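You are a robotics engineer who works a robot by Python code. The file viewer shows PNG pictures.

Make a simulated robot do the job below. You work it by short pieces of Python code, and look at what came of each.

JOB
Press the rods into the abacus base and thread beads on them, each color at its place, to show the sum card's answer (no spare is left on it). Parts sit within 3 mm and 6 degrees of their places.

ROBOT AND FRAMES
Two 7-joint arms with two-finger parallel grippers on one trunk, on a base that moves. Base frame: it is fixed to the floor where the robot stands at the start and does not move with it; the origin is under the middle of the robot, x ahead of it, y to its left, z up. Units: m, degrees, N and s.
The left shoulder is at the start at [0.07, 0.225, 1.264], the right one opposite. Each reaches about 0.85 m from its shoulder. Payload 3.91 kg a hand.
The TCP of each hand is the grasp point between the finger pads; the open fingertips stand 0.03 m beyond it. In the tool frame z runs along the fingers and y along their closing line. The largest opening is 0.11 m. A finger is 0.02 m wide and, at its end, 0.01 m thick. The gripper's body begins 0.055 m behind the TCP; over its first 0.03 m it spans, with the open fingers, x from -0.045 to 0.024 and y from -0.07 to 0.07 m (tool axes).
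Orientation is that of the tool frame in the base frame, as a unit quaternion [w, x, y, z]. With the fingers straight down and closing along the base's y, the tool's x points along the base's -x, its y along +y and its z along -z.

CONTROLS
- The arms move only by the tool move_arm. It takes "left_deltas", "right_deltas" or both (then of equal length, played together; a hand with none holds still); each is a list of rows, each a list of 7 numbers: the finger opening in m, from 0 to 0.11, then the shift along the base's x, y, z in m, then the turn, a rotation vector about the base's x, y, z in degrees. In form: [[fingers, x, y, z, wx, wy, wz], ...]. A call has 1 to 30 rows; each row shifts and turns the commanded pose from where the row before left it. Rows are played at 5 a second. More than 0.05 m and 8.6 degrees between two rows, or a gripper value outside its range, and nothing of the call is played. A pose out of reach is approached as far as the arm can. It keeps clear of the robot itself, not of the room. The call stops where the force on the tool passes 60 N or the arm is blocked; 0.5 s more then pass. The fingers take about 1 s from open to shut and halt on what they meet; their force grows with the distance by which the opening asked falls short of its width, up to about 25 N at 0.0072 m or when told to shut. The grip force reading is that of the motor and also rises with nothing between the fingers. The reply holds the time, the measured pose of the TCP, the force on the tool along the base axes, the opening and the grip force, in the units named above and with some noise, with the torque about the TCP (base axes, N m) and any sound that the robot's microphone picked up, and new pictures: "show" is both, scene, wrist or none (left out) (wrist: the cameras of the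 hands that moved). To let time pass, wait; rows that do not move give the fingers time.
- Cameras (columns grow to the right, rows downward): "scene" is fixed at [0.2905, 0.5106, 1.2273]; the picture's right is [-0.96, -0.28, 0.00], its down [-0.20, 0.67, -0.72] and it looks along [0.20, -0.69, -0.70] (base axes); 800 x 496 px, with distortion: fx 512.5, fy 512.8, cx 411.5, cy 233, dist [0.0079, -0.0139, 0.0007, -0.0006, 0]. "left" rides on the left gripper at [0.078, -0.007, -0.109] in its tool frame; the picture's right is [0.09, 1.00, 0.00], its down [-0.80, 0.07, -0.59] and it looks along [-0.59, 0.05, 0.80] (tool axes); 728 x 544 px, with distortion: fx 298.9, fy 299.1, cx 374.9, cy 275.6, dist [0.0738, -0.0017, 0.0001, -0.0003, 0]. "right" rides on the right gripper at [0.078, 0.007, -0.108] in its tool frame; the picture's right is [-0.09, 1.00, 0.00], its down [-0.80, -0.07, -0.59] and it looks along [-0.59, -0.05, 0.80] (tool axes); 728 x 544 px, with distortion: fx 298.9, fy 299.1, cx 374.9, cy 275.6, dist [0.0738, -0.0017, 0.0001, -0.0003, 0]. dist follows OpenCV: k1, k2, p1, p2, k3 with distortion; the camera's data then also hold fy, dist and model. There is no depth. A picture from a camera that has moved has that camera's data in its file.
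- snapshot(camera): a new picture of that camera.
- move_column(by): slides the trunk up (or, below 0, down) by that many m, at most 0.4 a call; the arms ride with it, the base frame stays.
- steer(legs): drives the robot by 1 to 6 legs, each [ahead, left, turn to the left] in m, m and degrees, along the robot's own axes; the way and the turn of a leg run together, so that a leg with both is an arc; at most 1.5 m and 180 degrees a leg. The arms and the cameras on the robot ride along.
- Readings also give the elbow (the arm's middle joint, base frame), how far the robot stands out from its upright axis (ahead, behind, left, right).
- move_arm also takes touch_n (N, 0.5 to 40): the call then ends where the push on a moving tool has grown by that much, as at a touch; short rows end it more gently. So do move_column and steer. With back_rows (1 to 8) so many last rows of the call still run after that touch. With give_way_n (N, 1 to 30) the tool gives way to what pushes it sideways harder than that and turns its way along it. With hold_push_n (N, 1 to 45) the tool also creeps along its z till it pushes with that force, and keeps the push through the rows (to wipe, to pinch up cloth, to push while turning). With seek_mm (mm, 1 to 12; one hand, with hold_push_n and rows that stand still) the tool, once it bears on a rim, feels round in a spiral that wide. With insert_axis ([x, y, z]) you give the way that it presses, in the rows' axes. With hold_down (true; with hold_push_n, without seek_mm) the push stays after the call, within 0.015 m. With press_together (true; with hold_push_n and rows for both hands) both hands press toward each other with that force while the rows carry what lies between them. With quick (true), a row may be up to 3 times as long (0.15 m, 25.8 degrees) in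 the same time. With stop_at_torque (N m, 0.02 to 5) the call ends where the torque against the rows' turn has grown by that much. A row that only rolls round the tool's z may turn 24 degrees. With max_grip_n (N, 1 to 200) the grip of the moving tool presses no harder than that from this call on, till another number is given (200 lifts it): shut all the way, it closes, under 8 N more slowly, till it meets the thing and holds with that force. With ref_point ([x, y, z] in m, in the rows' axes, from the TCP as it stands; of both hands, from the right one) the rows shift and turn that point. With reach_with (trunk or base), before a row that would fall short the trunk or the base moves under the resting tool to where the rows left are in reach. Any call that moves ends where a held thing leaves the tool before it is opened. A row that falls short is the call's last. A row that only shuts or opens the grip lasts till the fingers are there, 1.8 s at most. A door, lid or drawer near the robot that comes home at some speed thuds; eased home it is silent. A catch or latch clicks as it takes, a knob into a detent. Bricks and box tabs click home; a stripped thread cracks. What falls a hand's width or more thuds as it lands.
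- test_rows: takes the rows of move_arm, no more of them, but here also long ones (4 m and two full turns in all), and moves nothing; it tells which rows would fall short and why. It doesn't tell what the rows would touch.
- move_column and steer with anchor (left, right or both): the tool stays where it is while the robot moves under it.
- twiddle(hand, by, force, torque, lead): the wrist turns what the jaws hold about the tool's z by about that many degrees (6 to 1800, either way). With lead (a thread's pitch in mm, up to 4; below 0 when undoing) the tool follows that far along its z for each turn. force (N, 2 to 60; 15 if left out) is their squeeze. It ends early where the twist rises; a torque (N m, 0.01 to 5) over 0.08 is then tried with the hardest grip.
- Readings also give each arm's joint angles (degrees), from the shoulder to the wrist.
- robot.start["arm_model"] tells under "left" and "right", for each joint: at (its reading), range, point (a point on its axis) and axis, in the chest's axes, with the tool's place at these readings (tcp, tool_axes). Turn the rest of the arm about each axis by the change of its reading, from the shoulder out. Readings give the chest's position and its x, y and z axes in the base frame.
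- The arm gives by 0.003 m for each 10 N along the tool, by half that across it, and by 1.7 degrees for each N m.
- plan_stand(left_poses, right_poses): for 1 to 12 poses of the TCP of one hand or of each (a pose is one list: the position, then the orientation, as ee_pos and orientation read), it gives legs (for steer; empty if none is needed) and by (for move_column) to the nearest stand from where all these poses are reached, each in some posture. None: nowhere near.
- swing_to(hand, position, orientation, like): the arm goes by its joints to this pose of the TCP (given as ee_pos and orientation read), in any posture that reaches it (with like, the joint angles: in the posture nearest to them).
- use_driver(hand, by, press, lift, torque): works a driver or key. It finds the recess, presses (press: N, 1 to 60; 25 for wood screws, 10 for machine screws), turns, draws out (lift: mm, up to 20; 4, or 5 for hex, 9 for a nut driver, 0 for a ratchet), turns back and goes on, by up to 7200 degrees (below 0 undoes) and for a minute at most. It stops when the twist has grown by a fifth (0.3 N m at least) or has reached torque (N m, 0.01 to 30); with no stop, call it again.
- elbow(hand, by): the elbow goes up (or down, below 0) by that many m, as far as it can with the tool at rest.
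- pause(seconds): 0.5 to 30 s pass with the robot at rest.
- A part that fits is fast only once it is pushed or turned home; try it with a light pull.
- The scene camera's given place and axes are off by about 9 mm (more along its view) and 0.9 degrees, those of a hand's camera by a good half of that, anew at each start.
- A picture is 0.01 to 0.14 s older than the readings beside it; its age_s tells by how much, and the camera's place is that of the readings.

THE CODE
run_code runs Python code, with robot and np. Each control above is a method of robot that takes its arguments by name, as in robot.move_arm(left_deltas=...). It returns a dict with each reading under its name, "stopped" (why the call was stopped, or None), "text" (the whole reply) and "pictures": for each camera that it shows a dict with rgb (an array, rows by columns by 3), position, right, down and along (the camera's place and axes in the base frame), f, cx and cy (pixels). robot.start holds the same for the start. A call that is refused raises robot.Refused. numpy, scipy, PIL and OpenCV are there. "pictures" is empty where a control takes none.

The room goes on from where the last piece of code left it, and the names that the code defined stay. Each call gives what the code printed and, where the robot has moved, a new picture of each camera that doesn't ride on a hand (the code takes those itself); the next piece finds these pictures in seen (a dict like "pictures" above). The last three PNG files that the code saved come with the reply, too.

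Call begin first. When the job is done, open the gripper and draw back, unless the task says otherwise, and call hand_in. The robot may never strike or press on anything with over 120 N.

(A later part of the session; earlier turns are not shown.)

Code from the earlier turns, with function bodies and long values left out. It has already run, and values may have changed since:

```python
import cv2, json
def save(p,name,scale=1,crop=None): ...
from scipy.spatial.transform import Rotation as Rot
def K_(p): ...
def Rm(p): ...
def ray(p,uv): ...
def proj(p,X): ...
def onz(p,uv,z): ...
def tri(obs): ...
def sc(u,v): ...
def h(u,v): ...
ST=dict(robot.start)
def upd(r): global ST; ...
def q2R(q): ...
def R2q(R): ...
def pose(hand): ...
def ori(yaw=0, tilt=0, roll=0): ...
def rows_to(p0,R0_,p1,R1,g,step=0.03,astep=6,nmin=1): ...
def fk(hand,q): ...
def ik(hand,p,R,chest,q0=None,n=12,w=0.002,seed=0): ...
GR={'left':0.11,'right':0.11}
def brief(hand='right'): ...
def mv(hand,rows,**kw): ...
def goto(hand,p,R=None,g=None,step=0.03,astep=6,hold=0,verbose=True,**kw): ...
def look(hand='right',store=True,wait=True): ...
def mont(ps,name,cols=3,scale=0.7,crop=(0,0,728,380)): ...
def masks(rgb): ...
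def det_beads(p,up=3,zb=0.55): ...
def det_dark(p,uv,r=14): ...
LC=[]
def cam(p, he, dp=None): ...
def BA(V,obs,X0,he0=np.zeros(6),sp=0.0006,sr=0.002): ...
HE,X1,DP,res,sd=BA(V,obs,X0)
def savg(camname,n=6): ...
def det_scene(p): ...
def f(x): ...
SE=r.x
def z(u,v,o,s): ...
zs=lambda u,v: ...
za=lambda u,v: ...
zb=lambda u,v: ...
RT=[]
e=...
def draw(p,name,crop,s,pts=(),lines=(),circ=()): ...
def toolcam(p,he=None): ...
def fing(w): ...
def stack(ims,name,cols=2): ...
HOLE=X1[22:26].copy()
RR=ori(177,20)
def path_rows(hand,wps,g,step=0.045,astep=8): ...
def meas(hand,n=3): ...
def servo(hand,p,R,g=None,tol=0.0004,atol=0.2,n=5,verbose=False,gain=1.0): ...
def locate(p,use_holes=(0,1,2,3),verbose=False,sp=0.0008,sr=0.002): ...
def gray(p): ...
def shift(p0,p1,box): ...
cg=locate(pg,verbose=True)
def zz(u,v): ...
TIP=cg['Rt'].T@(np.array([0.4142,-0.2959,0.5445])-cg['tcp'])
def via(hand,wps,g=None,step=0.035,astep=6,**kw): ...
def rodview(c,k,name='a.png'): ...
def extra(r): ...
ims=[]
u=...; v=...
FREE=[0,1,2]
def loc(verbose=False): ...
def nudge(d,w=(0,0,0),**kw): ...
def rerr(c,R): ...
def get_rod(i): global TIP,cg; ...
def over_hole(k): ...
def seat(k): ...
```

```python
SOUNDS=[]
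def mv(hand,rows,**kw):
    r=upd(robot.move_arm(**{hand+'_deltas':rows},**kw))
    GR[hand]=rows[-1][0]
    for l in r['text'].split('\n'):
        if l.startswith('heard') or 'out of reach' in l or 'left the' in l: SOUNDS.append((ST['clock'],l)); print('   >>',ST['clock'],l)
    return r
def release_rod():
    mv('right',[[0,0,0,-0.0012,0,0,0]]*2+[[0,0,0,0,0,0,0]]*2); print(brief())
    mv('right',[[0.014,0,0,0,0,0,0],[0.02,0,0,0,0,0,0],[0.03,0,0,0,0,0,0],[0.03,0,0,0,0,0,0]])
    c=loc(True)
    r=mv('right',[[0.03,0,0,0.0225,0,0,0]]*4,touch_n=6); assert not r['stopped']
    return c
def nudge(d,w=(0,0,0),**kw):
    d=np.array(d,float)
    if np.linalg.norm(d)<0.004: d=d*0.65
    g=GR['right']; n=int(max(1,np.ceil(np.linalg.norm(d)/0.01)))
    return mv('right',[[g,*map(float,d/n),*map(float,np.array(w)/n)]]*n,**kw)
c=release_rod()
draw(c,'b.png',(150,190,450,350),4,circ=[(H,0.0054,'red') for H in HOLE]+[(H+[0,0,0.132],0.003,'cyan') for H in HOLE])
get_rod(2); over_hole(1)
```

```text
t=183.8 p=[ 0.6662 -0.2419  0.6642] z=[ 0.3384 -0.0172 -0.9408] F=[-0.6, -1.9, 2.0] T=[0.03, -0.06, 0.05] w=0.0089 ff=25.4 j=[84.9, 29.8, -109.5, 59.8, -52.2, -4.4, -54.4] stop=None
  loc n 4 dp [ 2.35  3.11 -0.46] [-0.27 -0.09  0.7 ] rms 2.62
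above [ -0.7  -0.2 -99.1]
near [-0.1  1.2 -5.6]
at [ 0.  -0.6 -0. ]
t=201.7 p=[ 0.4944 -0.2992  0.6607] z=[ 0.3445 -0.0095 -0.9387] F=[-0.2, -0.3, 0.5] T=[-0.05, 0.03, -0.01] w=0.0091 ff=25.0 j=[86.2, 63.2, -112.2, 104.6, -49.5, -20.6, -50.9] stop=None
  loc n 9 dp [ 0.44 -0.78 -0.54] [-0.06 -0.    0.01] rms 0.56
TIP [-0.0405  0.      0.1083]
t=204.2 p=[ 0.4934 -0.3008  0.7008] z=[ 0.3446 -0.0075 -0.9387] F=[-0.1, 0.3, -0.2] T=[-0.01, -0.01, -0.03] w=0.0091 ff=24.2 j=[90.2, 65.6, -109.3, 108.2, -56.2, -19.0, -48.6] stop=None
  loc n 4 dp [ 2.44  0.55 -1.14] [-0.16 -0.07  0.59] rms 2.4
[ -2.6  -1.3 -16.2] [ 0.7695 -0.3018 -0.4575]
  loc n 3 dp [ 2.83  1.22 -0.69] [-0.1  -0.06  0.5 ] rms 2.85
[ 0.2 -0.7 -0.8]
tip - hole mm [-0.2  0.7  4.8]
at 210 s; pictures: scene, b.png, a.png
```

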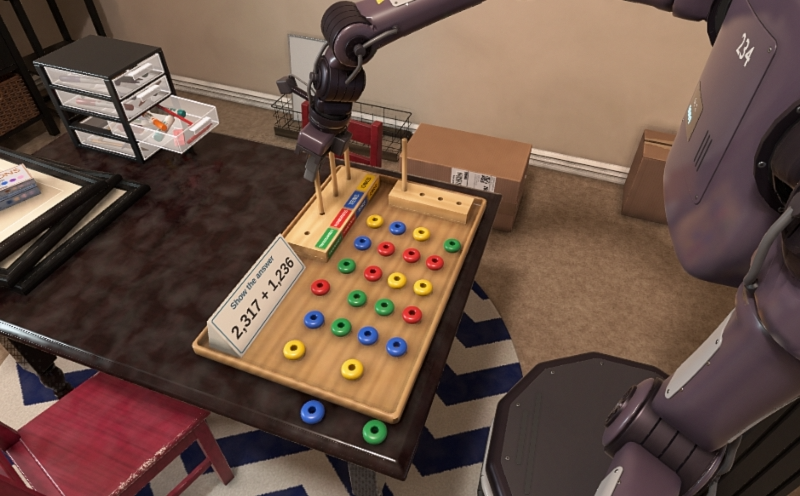

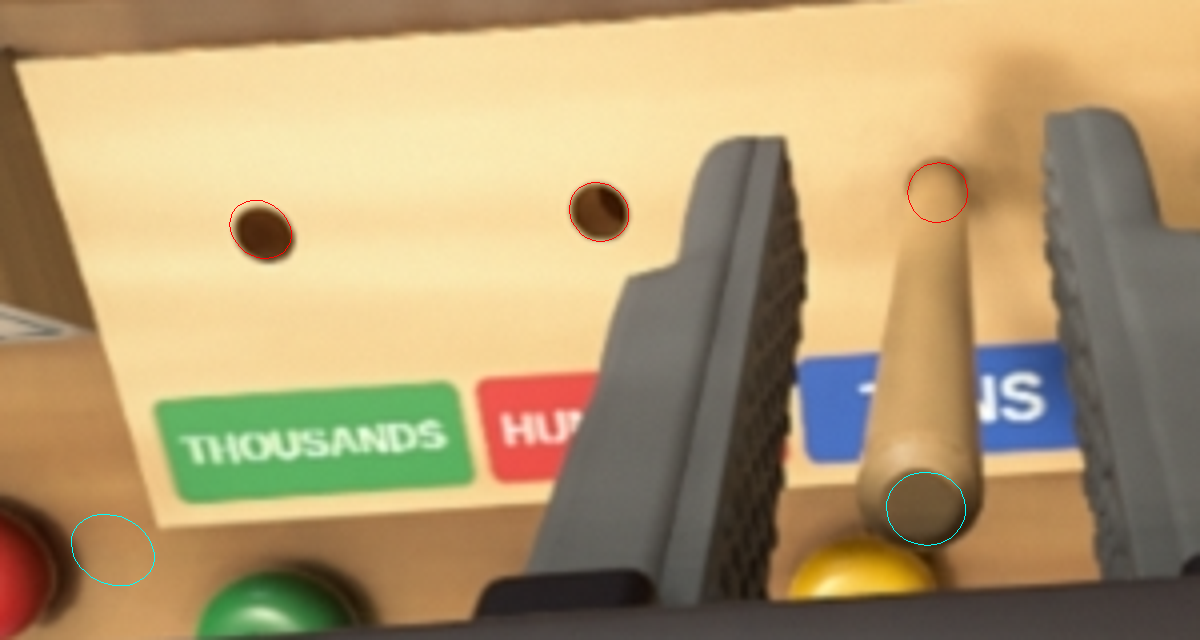

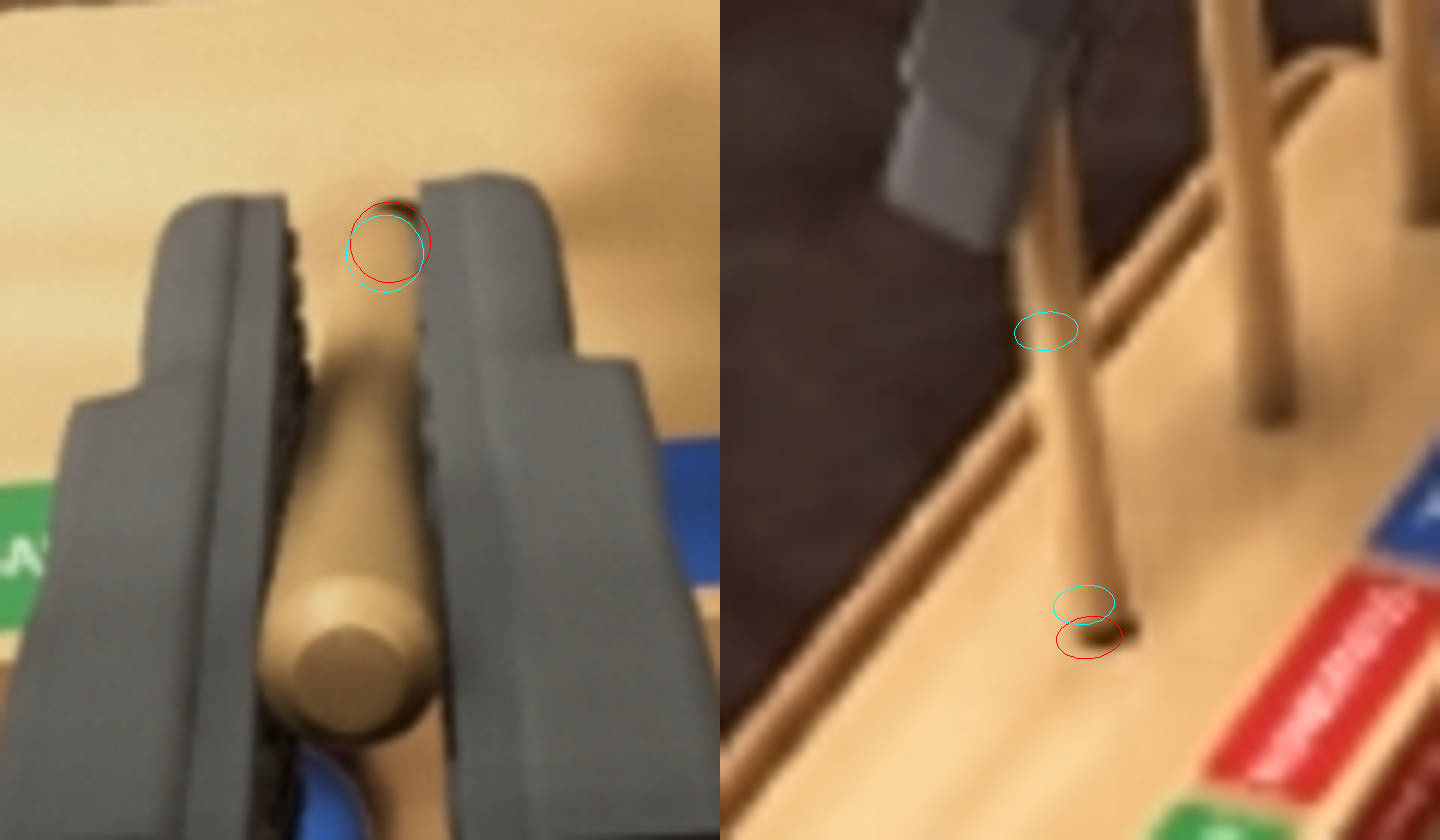

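```python
nudge([0,0,0.03])
ZH=0.5685
def remeasure(ks,poses):
    acc={k:[] for k in ks}
    for pp in poses:
        via('right',[(pp,RR)])
        p=look(); c=locate(p,use_holes=(),verbose=True)
        for k in ks:
            uv=proj(c,HOLE[k]); b=det_dark(p,uv,16)
            if b:
                X=onz(c,b[0],ZH); acc[k].append(X); print('   ',k,((X-HOLE[k])*1000).round(1),round(b[1]))
    s=cam(savg('scene',4),SE)
    for k in ks:
        b=det_dark(s,proj(s,HOLE[k]),7)
        if b: print('scene',k,((onz(s,b[0],ZH)-HOLE[k])*1000).round(1))
    return acc
acc=remeasure([0,1],[[0.61,-0.165,0.73],[0.58,-0.15,0.72],[0.60,-0.14,0.72]])
```

```text
loc n 6 dp [ 0.16 -0.81 -0.56] [-0.13 -0.01 -0.02] rms 0.26
    0 [-2.1 -2.3  0.1] 129
    1 [-1.7 -2.3  0. ] 130
  loc n 9 dp [ 1.58  0.7  -0.05] [ 0.   -0.05  0.02] rms 0.3
    0 [-2.2 -2.5  0.1] 158
    1 [-2.  -2.4  0. ] 163
  loc n 6 dp [-0.59 -0.22 -0.34] [-0.1   0.04 -0.03] rms 0.3
    0 [-2.1 -2.4  0.1] 146
    1 [-1.9 -2.4  0. ] 155
scene 0 [-1.5 -2.6  0.1]
scene 1 [-1.8 -2.6  0. ]
at 215 s; pictures: scene
```

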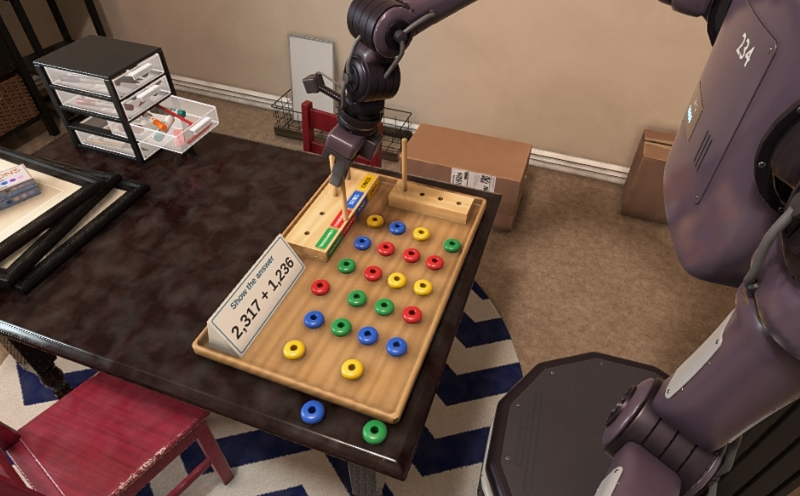

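```python
def sethole(h0,h1):
    global HOLE
    u=(h1-h0); u[2]=0; u/=np.linalg.norm(u); m=(h0+h1)/2; m[2]=ZH
    HOLE=np.array([m+u*0.0619*(k-0.5) for k in range(4)]); X1[22:26]=HOLE; print(HOLE)
sethole(np.mean(acc[0],0),np.mean(acc[1],0))
def align(k):
    H=HOLE[k]
    via('right',[([H[0],H[1],0.72],cg['Rt']),([H[0],H[1],0.705],cg['Rt'])])
    c=loc(True); e=H+[0,0,0.005]-(c['tcp']+c['Rt']@TIP); print((e*1000).round(1),rerr(c,cg['Rt']))
    r=nudge(e*[.7,.7,1],touch_n=5); assert not r['stopped'],r['stopped']
    for n in range(4):
        c=loc(True); e=H+[0,0,0.004]-(c['tcp']+c['Rt']@TIP); print((e*1000).round(1))
        if np.hypot(e[0],e[1])<0.0011: break
        nudge([e[0],e[1],0])
    rodview(c,k); return np.hypot(e[0],e[1])
def seat(k,pull=-1.2):
    H=HOLE[k]
    z_tip=lambda: (pose('right')[0]+pose('right')[1]@TIP)[2]-H[2]
    for n in range(9):
        r=mv('right',[[0,0,0,-0.002,0,0,0]]*2,touch_n=6); print(round(z_tip()*1000,1),ST['right_contact_force'],ST['right_torque'])
        if r['stopped'] or abs(ST['right_contact_force'][2])>5: break
    if z_tip()>-0.013: print('stopped early'); return False
    pA=look(store=False); box=(360,280,395,318); print('press')
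    for n in range(12):
        r=mv('right',[[0,0,0,-0.0015,0,0,0],[0,0,0,0,0,0,0],[0,0,0,0,0,0,0]],show='wrist'); q=r['pictures']['right']; s=shift(pA,q,box)
        print(round(z_tip()*1000,1),ST['right_contact_force'],ST['right_torque'],'slip px',s.round(2))
        if r['stopped'] or ST['right_contact_force'][2]>16.5 or abs(s[1])>1.2: break
    print('ease')
    for n in range(12):
        r=mv('right',[[0,0,0,0.0015,0,0,0],[0,0,0,0,0,0,0],[0,0,0,0,0,0,0]])
        print(round(z_tip()*1000,1),ST['right_contact_force'],ST['right_torque'])
        if r['stopped'] or ST['right_contact_force'][2]<5 : break
    return True
if align(1)<0.0015: seat(1)
```

```text
[[ 0.672  -0.1176  0.5685]
 [ 0.6684 -0.1794  0.5685]
 [ 0.6648 -0.2412  0.5685]
 [ 0.6612 -0.303   0.5685]]
  loc n 5 dp [ 0.17 -0.56 -0.07] [-0.07 -0.01 -0.06] rms 0.47
[  2.2   0.1 -17.2] [ 0.0281  0.0069 -0.0445]
  loc n 2 dp [ 0.04 -0.09 -0.62] [-0.06 -0.03  0.01] rms 0.36
[ 0.2 -0.9  0.1]
tip - hole mm [-0.2  0.9  3.9]
-0.2 [-0.3, -1.2, 2.8] [-0.13, 0.03, 0.01]
-0.4 [-1.1, -2.2, 8.9] [-0.12, 0.14, -0.01]
stopped early
at 220 s; pictures: scene, a.png
```

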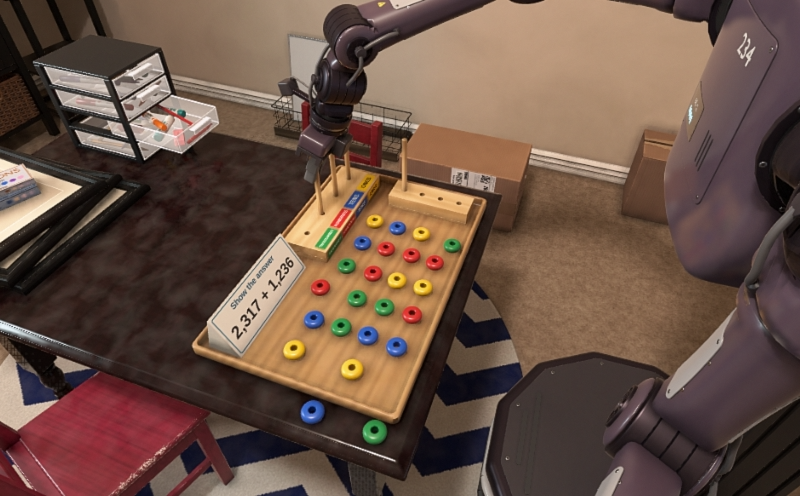

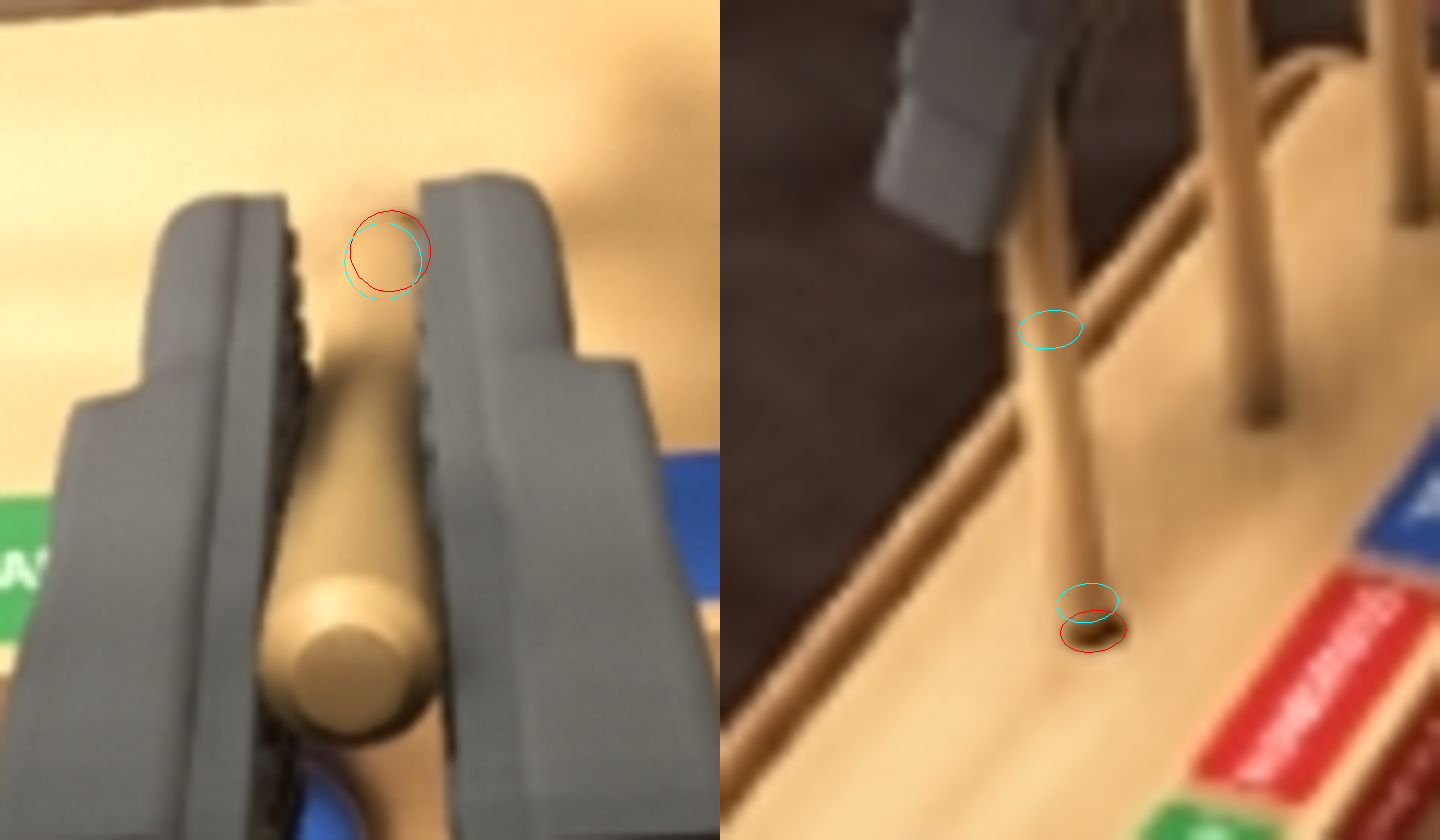

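```python
mv('right',[[0,0,0,0.002,0,0,0]]*2+[[0,0,0,0,0,0,0]]*2); print(brief())
mv('right',[[0,-0.0012,-0.0012,0,0,0,0]]+[[0,0,0,0,0,0,0]]*2); print(brief())
c=loc(True); rodview(c,1)
ok=seat(1)
```

```text
t=220.8 p=[ 0.6693 -0.1788  0.684 ] z=[ 0.3481 -0.0155 -0.9373] F=[-0.9, -1.7, 3.7] T=[-0.1, 0.0, 0.01] w=0.0091 ff=24.8 j=[86.2, 23.6, -107.2, 59.8, -56.4, -6.8, -49.1] stop=None
t=221.5 p=[ 0.6683 -0.1783  0.6843] z=[ 0.3519 -0.0116 -0.936 ] F=[1.2, -0.5, 1.9] T=[0.02, -0.08, 0.03] w=0.0091 ff=25.3 j=[86.2, 24.2, -107.1, 60.8, -56.0, -7.1, -49.0] stop=None
  loc n 2 dp [ 0.38 -0.41 -0.79] [-0.08 -0.04  0.01] rms 0.32
tip - hole mm [ 0.3  1.4 -0.6]
-5.6 [0.5, -1.1, 0.0] [-0.02, -0.04, 0.0]
-10.0 [0.2, -0.3, 0.3] [-0.08, -0.01, -0.02]
-14.6 [-0.2, -0.5, 0.1] [-0.12, 0.03, -0.02]
   >> 226.1 heard: snap
-16.1 [0.3, 1.7, -0.5] [-0.13, 0.03, -0.02]
-16.3 [-0.7, 1.8, 5.3] [-0.13, 0.15, 0.01]
press
-16.4 [-2.2, 0.7, 8.4] [-0.15, 0.21, 0.05] slip px [-0.05 -0.04]
-16.4 [-1.9, 0.7, 9.5] [-0.17, 0.2, 0.04] slip px [-0.03 -0.1 ]
-16.4 [-0.7, 1.3, 11.6] [-0.26, 0.17, -0.01] slip px [-0.07 -0.15]
-16.6 [-2.7, 1.9, 15.3] [-0.27, 0.13, -0.02] slip px [-0.13 -0.25]
-17.3 [-2.3, 0.3, 17.3] [-0.28, 0.05, 0.07] slip px [-0.2  -0.24]
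ease
-17.3 [-1.8, -0.3, 14.2] [-0.27, 0.04, -0.03]
-17.3 [0.2, 1.6, 10.6] [-0.26, -0.08, 0.03]
-17.3 [-1.0, 0.5, 10.4] [-0.26, -0.08, 0.04]
-17.2 [1.5, 0.1, 6.0] [-0.26, -0.19, 0.04]
-17.2 [0.3, 0.7, 4.3] [-0.25, -0.16, 0.03]
at 234 s; pictures: scene, a.png
```

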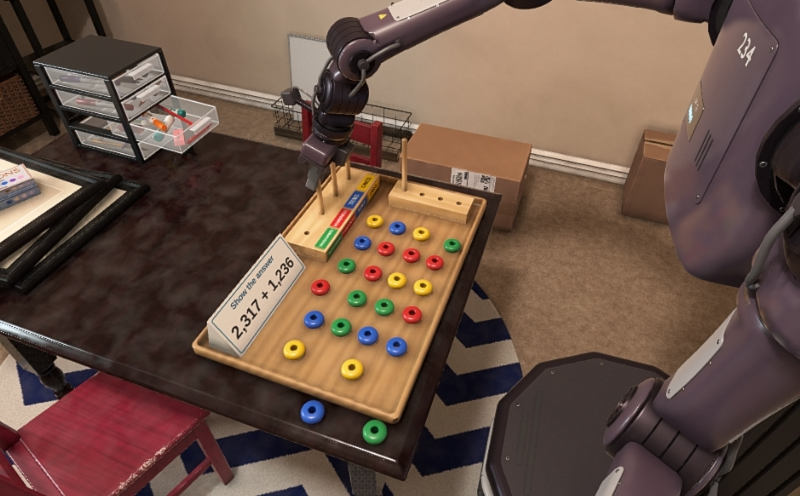

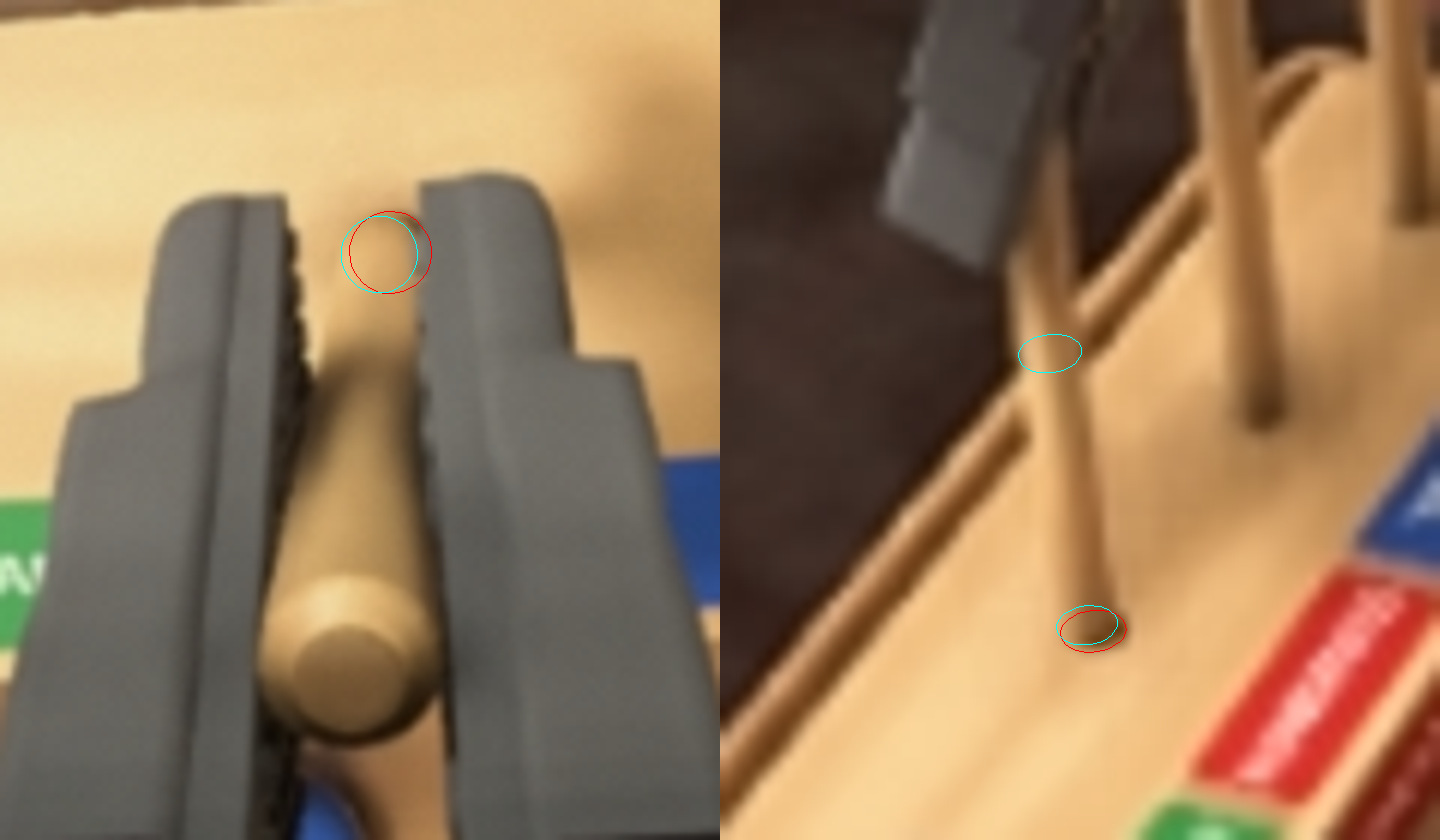

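```python
def release_rod():
    mv('right',[[0,0,0,0.001,0,0,0]]+[[0,0,0,0,0,0,0]]*2); print(brief())
    mv('right',[[0.014,0,0,0,0,0,0],[0.02,0,0,0,0,0,0],[0.03,0,0,0,0,0,0],[0.03,0,0,0,0,0,0]])
    c=loc(True)
    r=mv('right',[[0.03,0,0,0.0225,0,0,0]]*4,touch_n=6); assert not r['stopped']
    return c
c=release_rod()
get_rod(3)
P=pose('right')[0]
via('right',[([P[0],P[1],0.745],RR),([P[0],-0.24,0.745],RR),([0.58,-0.13,0.745],RR)])
acc=remeasure([0],[[0.60,-0.115,0.73],[0.58,-0.09,0.72]])
d0=np.mean(acc[0],0)-HOLE[0]; HOLE[0]+=d0; X1[22]=HOLE[0]; FREE=[]
via('right',[([0.60,-0.11,0.745],RR),([HOLE[0][0],HOLE[0][1],0.745],RR)])
align(0)
```

```text
t=234.9 p=[ 0.6699 -0.1794  0.667 ] z=[ 0.3558 -0.0157 -0.9344] F=[0.1, 1.2, 2.6] T=[-0.24, -0.19, 0.05] w=0.0091 ff=24.5 j=[84.9, 23.0, -109.2, 58.9, -53.3, -6.7, -49.0] stop=None
  loc n 2 dp [-0.11 -0.05 -0.57] [-0.04 -0.03 -0.05] rms 0.48
above [  1.7  -0.1 -93.3]
near [ -0.5   0.2 -10. ]
at [ 0.8 -1.2  0.4]
at [-1.1 -0.   0.7]
t=253.4 p=[ 0.5352 -0.302   0.6598] z=[ 0.3426 -0.0133 -0.9394] F=[0.8, -0.2, 0.8] T=[0.05, -0.01, 0.03] w=0.009 ff=26.0 j=[86.3, 57.7, -111.2, 95.9, -49.9, -16.8, -52.2] stop=None
  loc n 9 dp [-0.76 -0.56  0.17] [-0.1  -0.15  0.15] rms 0.95
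TIP [-0.0403  0.      0.1082]
t=256.0 p=[ 0.5342 -0.3021  0.7002] z=[ 0.3385 -0.0152 -0.9408] F=[-0.2, 0.1, 0.0] T=[0.02, 0.01, 0.01] w=0.009 ff=25.1 j=[92.7, 59.1, -111.4, 99.2, -55.8, -14.5, -49.5] stop=None
  loc n 6 dp [ 0.34  0.18 -0.15] [-0.02 -0.02  0.01] rms 0.27
    0 [ 0.5 -0.2  0. ] 136
  loc n 9 dp [0.14 0.11 0.55] [-0.02  0.01 -0.07] rms 0.43
    0 [ 0.5 -0.2  0. ] 167
scene 0 [ 1.3 -0.3  0. ]
  loc n 4 dp [0.51 0.27 0.56] [ 0.01 -0.01  0.01] rms 0.45
[  1.9  -2.3 -15.5] [ 0.0489  0.0817 -0.0702]
  loc n 1 dp [ 0.72 -0.01 -0.25] [-0.01 -0.04 -0.02] rms 0.22
[ 0.9  1.1 -1.3]
  loc n 1 dp [ 0.43 -0.45 -0.34] [-0.03 -0.03 -0.  ] rms 0.21
[-1.8 -0.7 -1. ]
  loc n 1 dp [-0.15 -0.23 -0.04] [-0.01  0.01  0.01] rms 0.09
[ 2.8  0.7 -2.5]
  loc n 1 dp [-0.18 -0.24 -0.02] [-0.01  0.01  0.01] rms 0.09
[-1.1 -0.9 -1. ]
tip - hole mm [1.1 0.9 5. ]
at 269 s; pictures: scene, a.png
```

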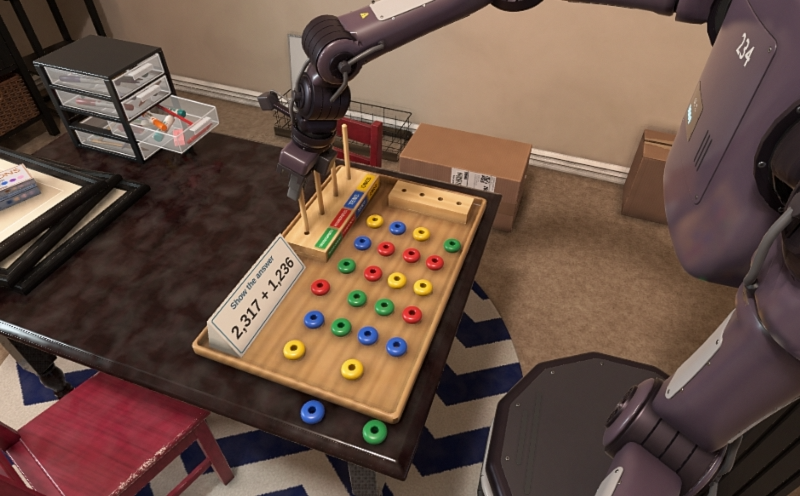

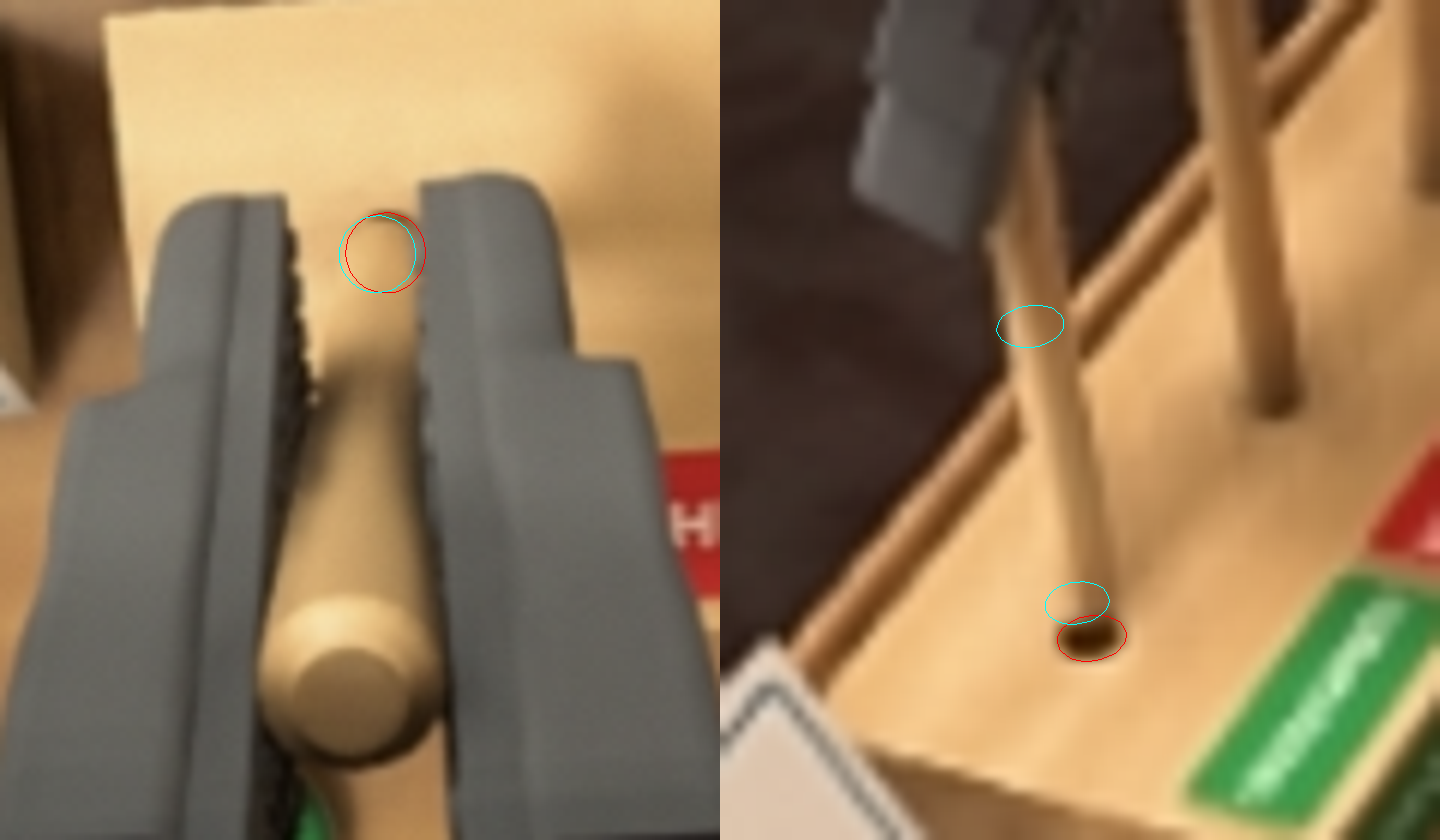

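```python
c=loc(True); rodview(c,0)
ok=seat(0)
```

```text
loc n 1 dp [ 0.55 -0.53 -0.42] [-0.04 -0.04 -0.01] rms 0.25
tip - hole mm [ 0.4 -1.6  5.5]
1.3 [-0.1, 0.4, -0.1] [-0.01, -0.01, 0.03]
-1.4 [1.3, -0.4, 0.6] [-0.05, -0.03, 0.0]
-7.2 [0.4, 0.9, -0.8] [0.05, -0.04, 0.0]
-10.7 [1.0, -0.7, 0.9] [-0.09, -0.02, 0.06]
-13.3 [0.8, -0.1, 0.4] [0.01, -0.11, 0.01]
-16.7 [0.4, 0.0, 0.5] [0.02, -0.12, 0.01]
   >> 275.9 heard: snap
-20.1 [0.3, 1.5, 0.1] [-0.03, 0.05, 0.0]
press
-20.1 [1.7, 2.0, 2.8] [-0.05, 0.07, 0.06] slip px [-0.01 -0.02]
-20.1 [1.4, 0.3, 6.5] [-0.04, 0.17, 0.09] slip px [ 0.01 -0.1 ]
-20.0 [0.3, 1.2, 10.6] [-0.08, 0.18, 0.06] slip px [-0.02 -0.27]
-20.0 [1.4, 1.2, 12.0] [-0.06, 0.16, 0.06] slip px [-0.02 -0.28]
-20.1 [0.5, 0.8, 13.7] [-0.09, 0.2, 0.01] slip px [-0.02 -0.44]
-20.2 [1.3, 0.8, 16.3] [-0.11, 0.11, 0.0] slip px [-0.13 -0.65]
-20.4 [0.2, -0.1, 18.4] [-0.11, 0.05, -0.01] slip px [-0.23 -0.63]
ease
-20.4 [0.0, 0.3, 16.8] [-0.11, 0.01, 0.01]
-20.4 [0.9, -0.4, 15.6] [-0.1, -0.01, 0.05]
-20.4 [1.3, -0.5, 11.3] [-0.11, -0.12, 0.04]
-20.4 [2.0, 0.0, 9.0] [-0.07, -0.15, -0.01]
-20.3 [1.8, 0.9, 6.1] [-0.07, -0.2, 0.0]
-20.3 [1.7, 0.3, 4.2] [-0.02, -0.2, 0.01]
at 285 s; pictures: scene, a.png
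```

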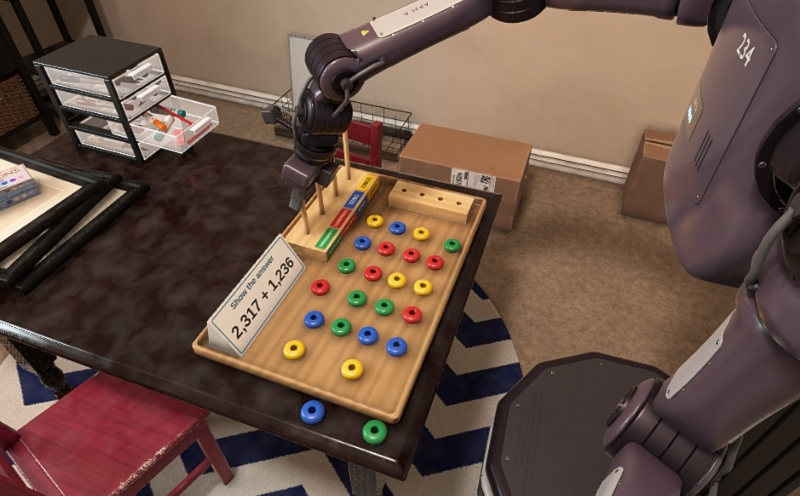

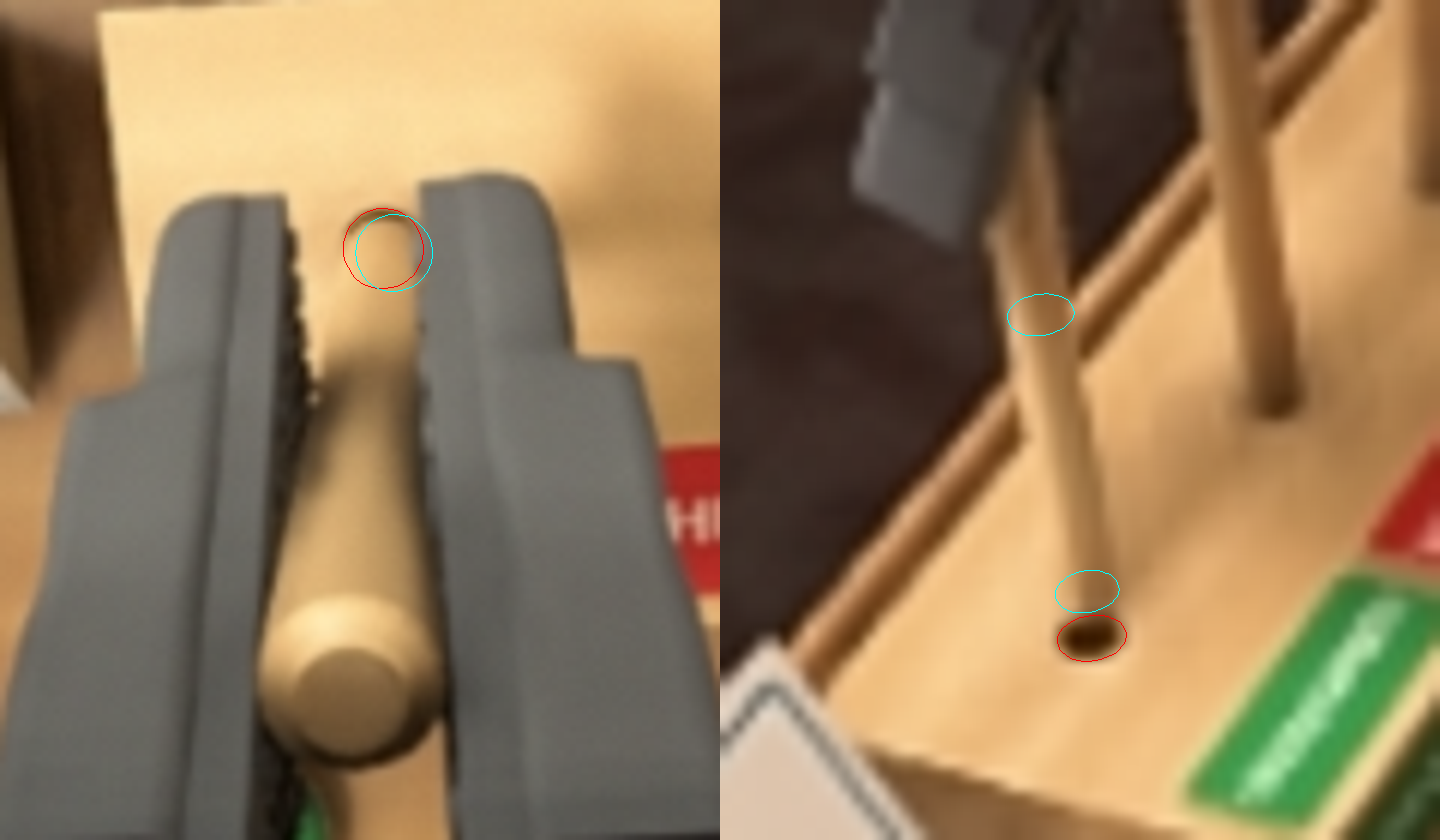

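```python
c=release_rod()
RB=ori(177,38)
W=[]
for pp,R in [([0.62,-0.16,0.76],ori(177,35)),([0.62,-0.26,0.76],ori(177,35)),([0.57,-0.21,0.74],ori(177,40))]:
    via('right',[(pp,R)],g=0.09); W.append(loc(True))
via('right',[([0.52,-0.21,0.74],ori(177,38))],g=0.09)
s=cam(savg('scene',5),SE)
TOP=HOLE+[0,0,0.132]
circ=[(H,0.0054,'red') for H in HOLE]+[(T,0.003,'cyan') for T in TOP]
stack([draw(q,None,(40,40,728,290),2,circ=circ) for q in W],'a.png',cols=1)
draw(s,'s.png',(280,115,380,245),8,circ=circ)
```

```text
t=286.1 p=[ 0.6731 -0.1182  0.6638] z=[ 0.3557 -0.0176 -0.9344] F=[0.9, 1.3, 3.1] T=[-0.07, -0.25, -0.03] w=0.009 ff=24.7 j=[84.2, 13.7, -109.2, 53.1, -55.1, -6.9, -45.1] stop=None
  loc n 0 dp [0. 0. 0.] [0. 0. 0.] rms None
  loc n 4 dp [-0.03 -0.15  0.02] [-0.02  0.    0.01] rms 0.24
  loc n 5 dp [-0.6   0.78 -0.01] [-0.    0.04  0.04] rms 0.32
  loc n 4 dp [-0.28 -0.36 -0.46] [-0.08  0.02 -0.03] rms 0.23
at 299 s; pictures: scene, a.png, s.png
```

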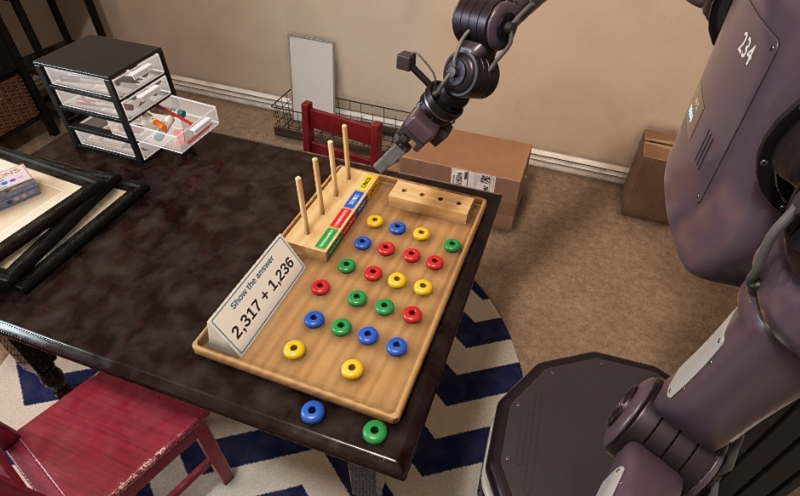

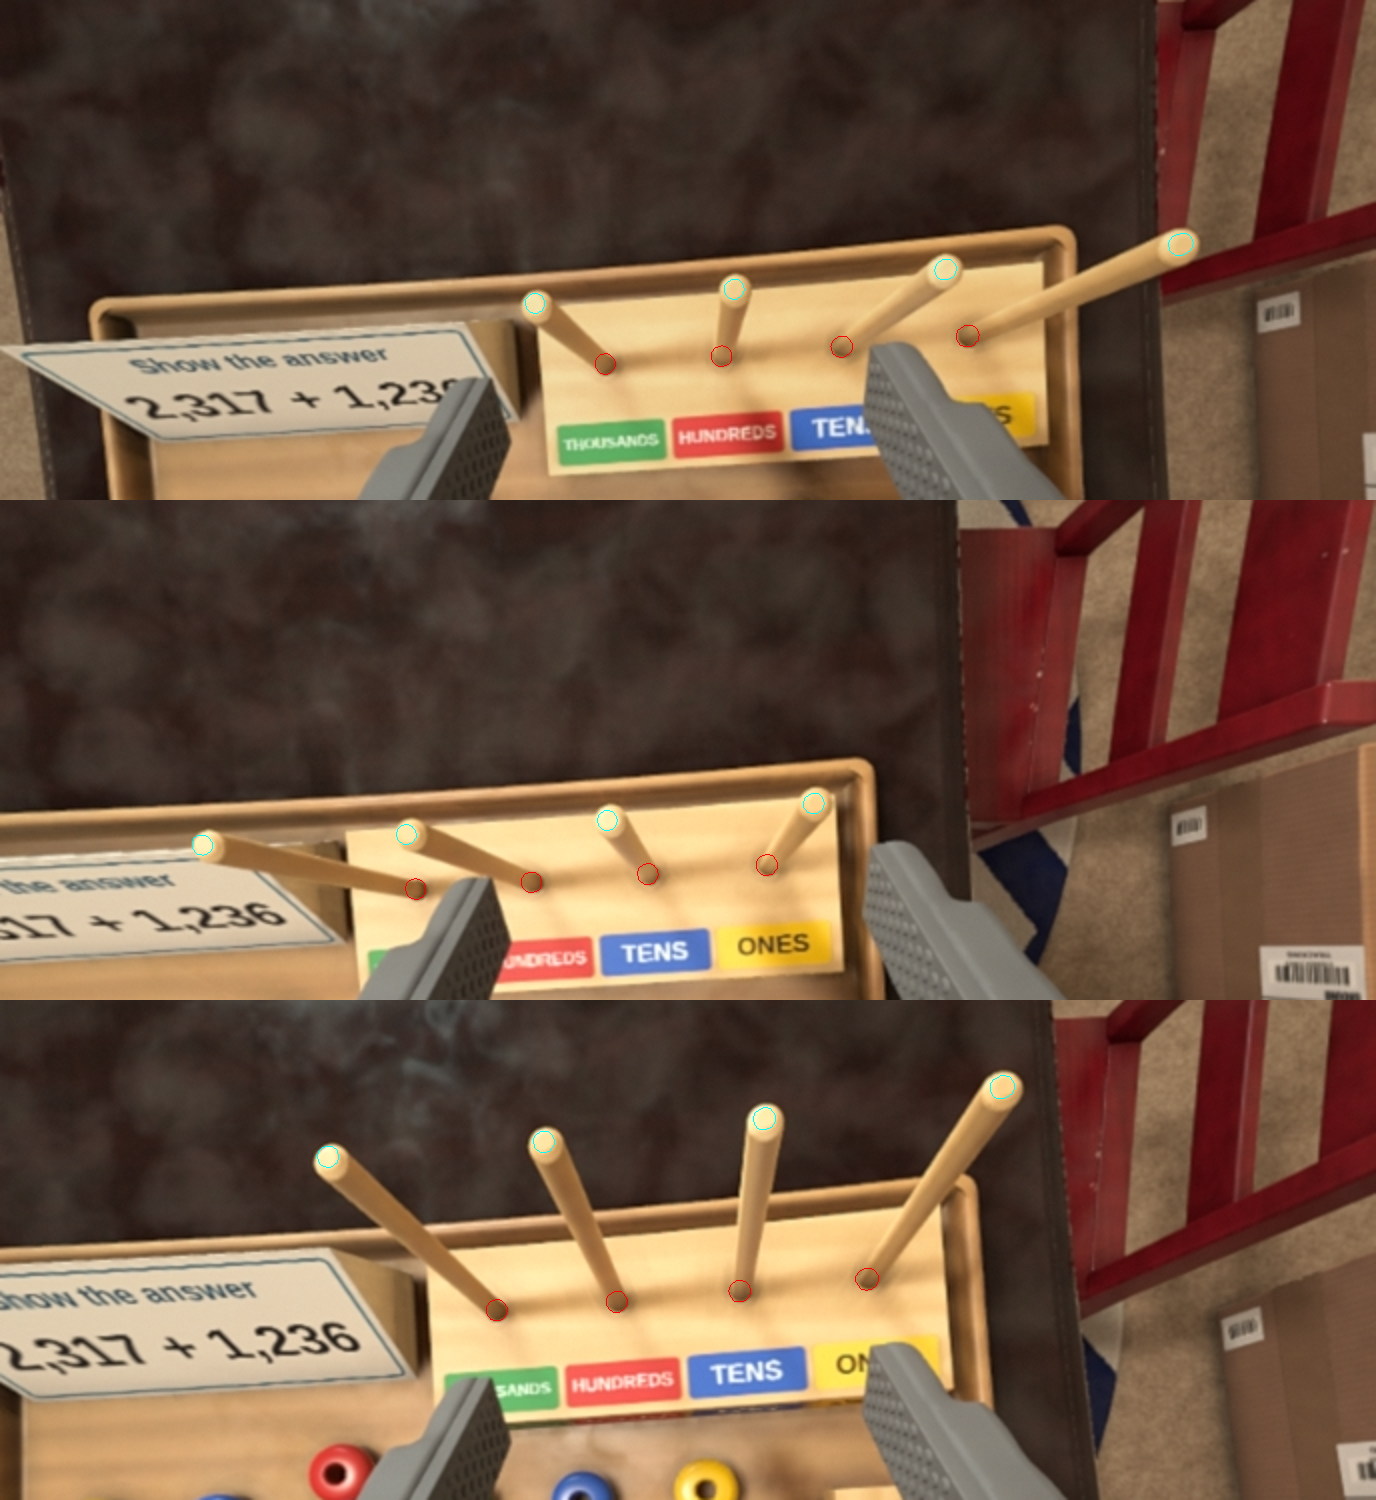

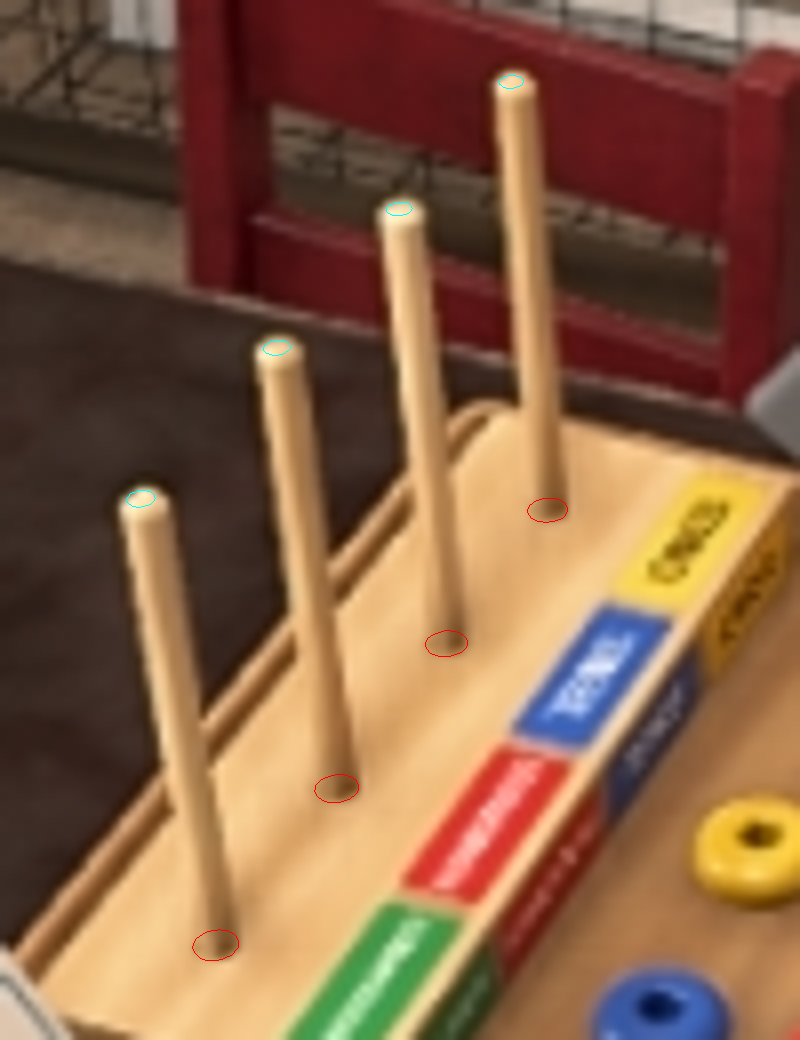

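```python
RB=ori(177,35)
CORN=np.array([-0.01,0,0.03])
print(RB@CORN)
fw=np.array([np.cos(np.radians(-3)),np.sin(np.radians(-3)),0])
def tcp_for(X,zc):
    # TCP so that the low fingertip corner is at height zc, 1 mm short of the bead's middle
    C_=np.array([X[0],X[1],zc])-0.001*fw
    return C_-RB@CORN
def see_bead(k,c=None):
    # bead k's centre in the frame of the present reading
    p=look(); c=cam(p,HE); best=None
    for d in det_beads(p):
        if d['c']!=LC[k]: continue
        Y=onz(c,d['pts'],0.5463); (ex,ey),ax,_=cv2.fitEllipse((Y[:,:2]*1000).astype(np.float32)); X=np.array([ex/1000,ey/1000,0.5463])
        if np.linalg.norm(X-X1[k])<0.012: best=X
    return best,c
k=13
T=tcp_for(X1[k],0.5405)
via('right',[([T[0],T[1],0.68],RB),(T+[0,0,0.04],RB)],g=0.048)
X,c=see_bead(k); print(X-X1[k],brief())
e=tcp_for(X,0.5405)+[0,0,0.008]-pose('right')[0]; nudge(e,rerr(c,RB),touch_n=4)
X,c=see_bead(k); e=tcp_for(X,0.5405)-pose('right')[0]; print(e*1000,brief())
nudge([e[0],e[1],0])
for n in range(8):
    r=mv('right',[[0.048,0,0,-0.001,0,0,0]]*2,touch_n=2.5); P,R=pose('right'); print((P+R@CORN).round(4),ST['right_contact_force'],r['stopped'])
    if r['stopped'] or ST['right_contact_force'][2]>2.5: break
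X,c=see_bead(k); print(X)
draw(c,'a.png',(280,170,480,330),5,pts=[(c['tcp']+c['Rt']@(CORN+[0,s_*0.024,0]),'red') for s_ in(-1,1)])
s=cam(savg('scene',3),SE); u,v=proj(s,X1[k]).astype(int); draw(s,'s.png',(u-50,v-70,u+70,v+30),8)
```

```text
[ 0.009  -0.0005 -0.0303]
Traceback (most recent call last):
  File "code37", line 21, in <module>
    X,c=see_bead(k); print(X-X1[k],brief())
                           ~^~~~~~
TypeError: unsupported operand type(s) for -: 'NoneType' and 'float'
at 301 s; pictures: scene
```

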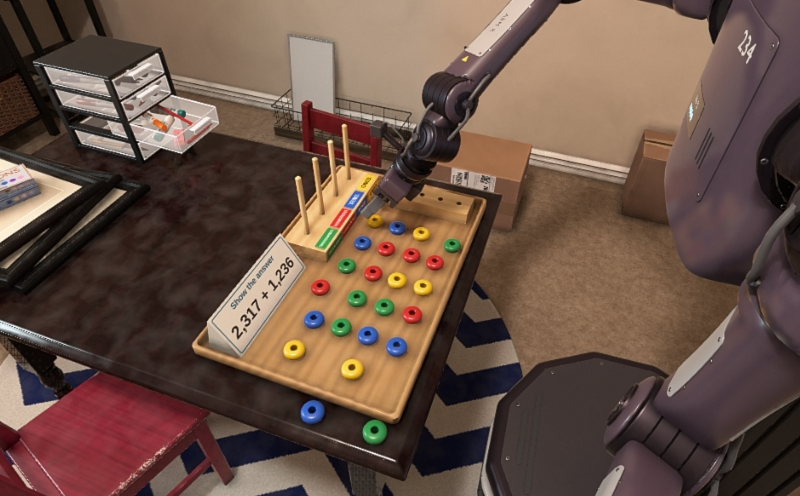

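```python
crop=(280,170,480,330)
a=draw(c,None,crop,3.5,circ=[(X1[k],0.016,'red')])
m=masks(c['rgb'])['y']; q=dict(c); q['rgb']=np.repeat((m*255).astype(np.uint8)[...,None],3,2)
stack([a,draw(q,None,crop,3.5)],'a.png')
u,v=proj(c,X1[k]).astype(int); hsv=cv2.cvtColor(c['rgb'],cv2.COLOR_RGB2HSV); print(hsv[v,u-36:u+37:3].T); print(hsv[v-36:v+37:3,u].T)
```

```text
[[ 15  15  15  16  19  20  21  21  21  19  15  15  14  13  14  20  22  22  22  22  21  18  16  14  14]
 [117 115 112 121 214 231 218 225 213 222 255 249 242 231 237 255 202 221 241 243 243 206 206 131 119]
 [186 179 175 167 157 169 179 178 175 131  51  40  40  42  43 106 246 240 232 227 194 141  57 105 161]]
[[ 16  15  16  21  22  22  22  22  21  16  14  14  14  14  14  20  20  20  20  19  17  14  14  14  13]
 [100  99 104 207 247 234 213 198 198 255 248 230 242 236 255 212 215 232 245 222 187 188 169 161 144]
 [189 183 179 193 218 231 240 241 213  68  39  41  40  41  45 153 173 163 147 138 127  61  65  73 103]]
at 301 s; pictures: a.png
```

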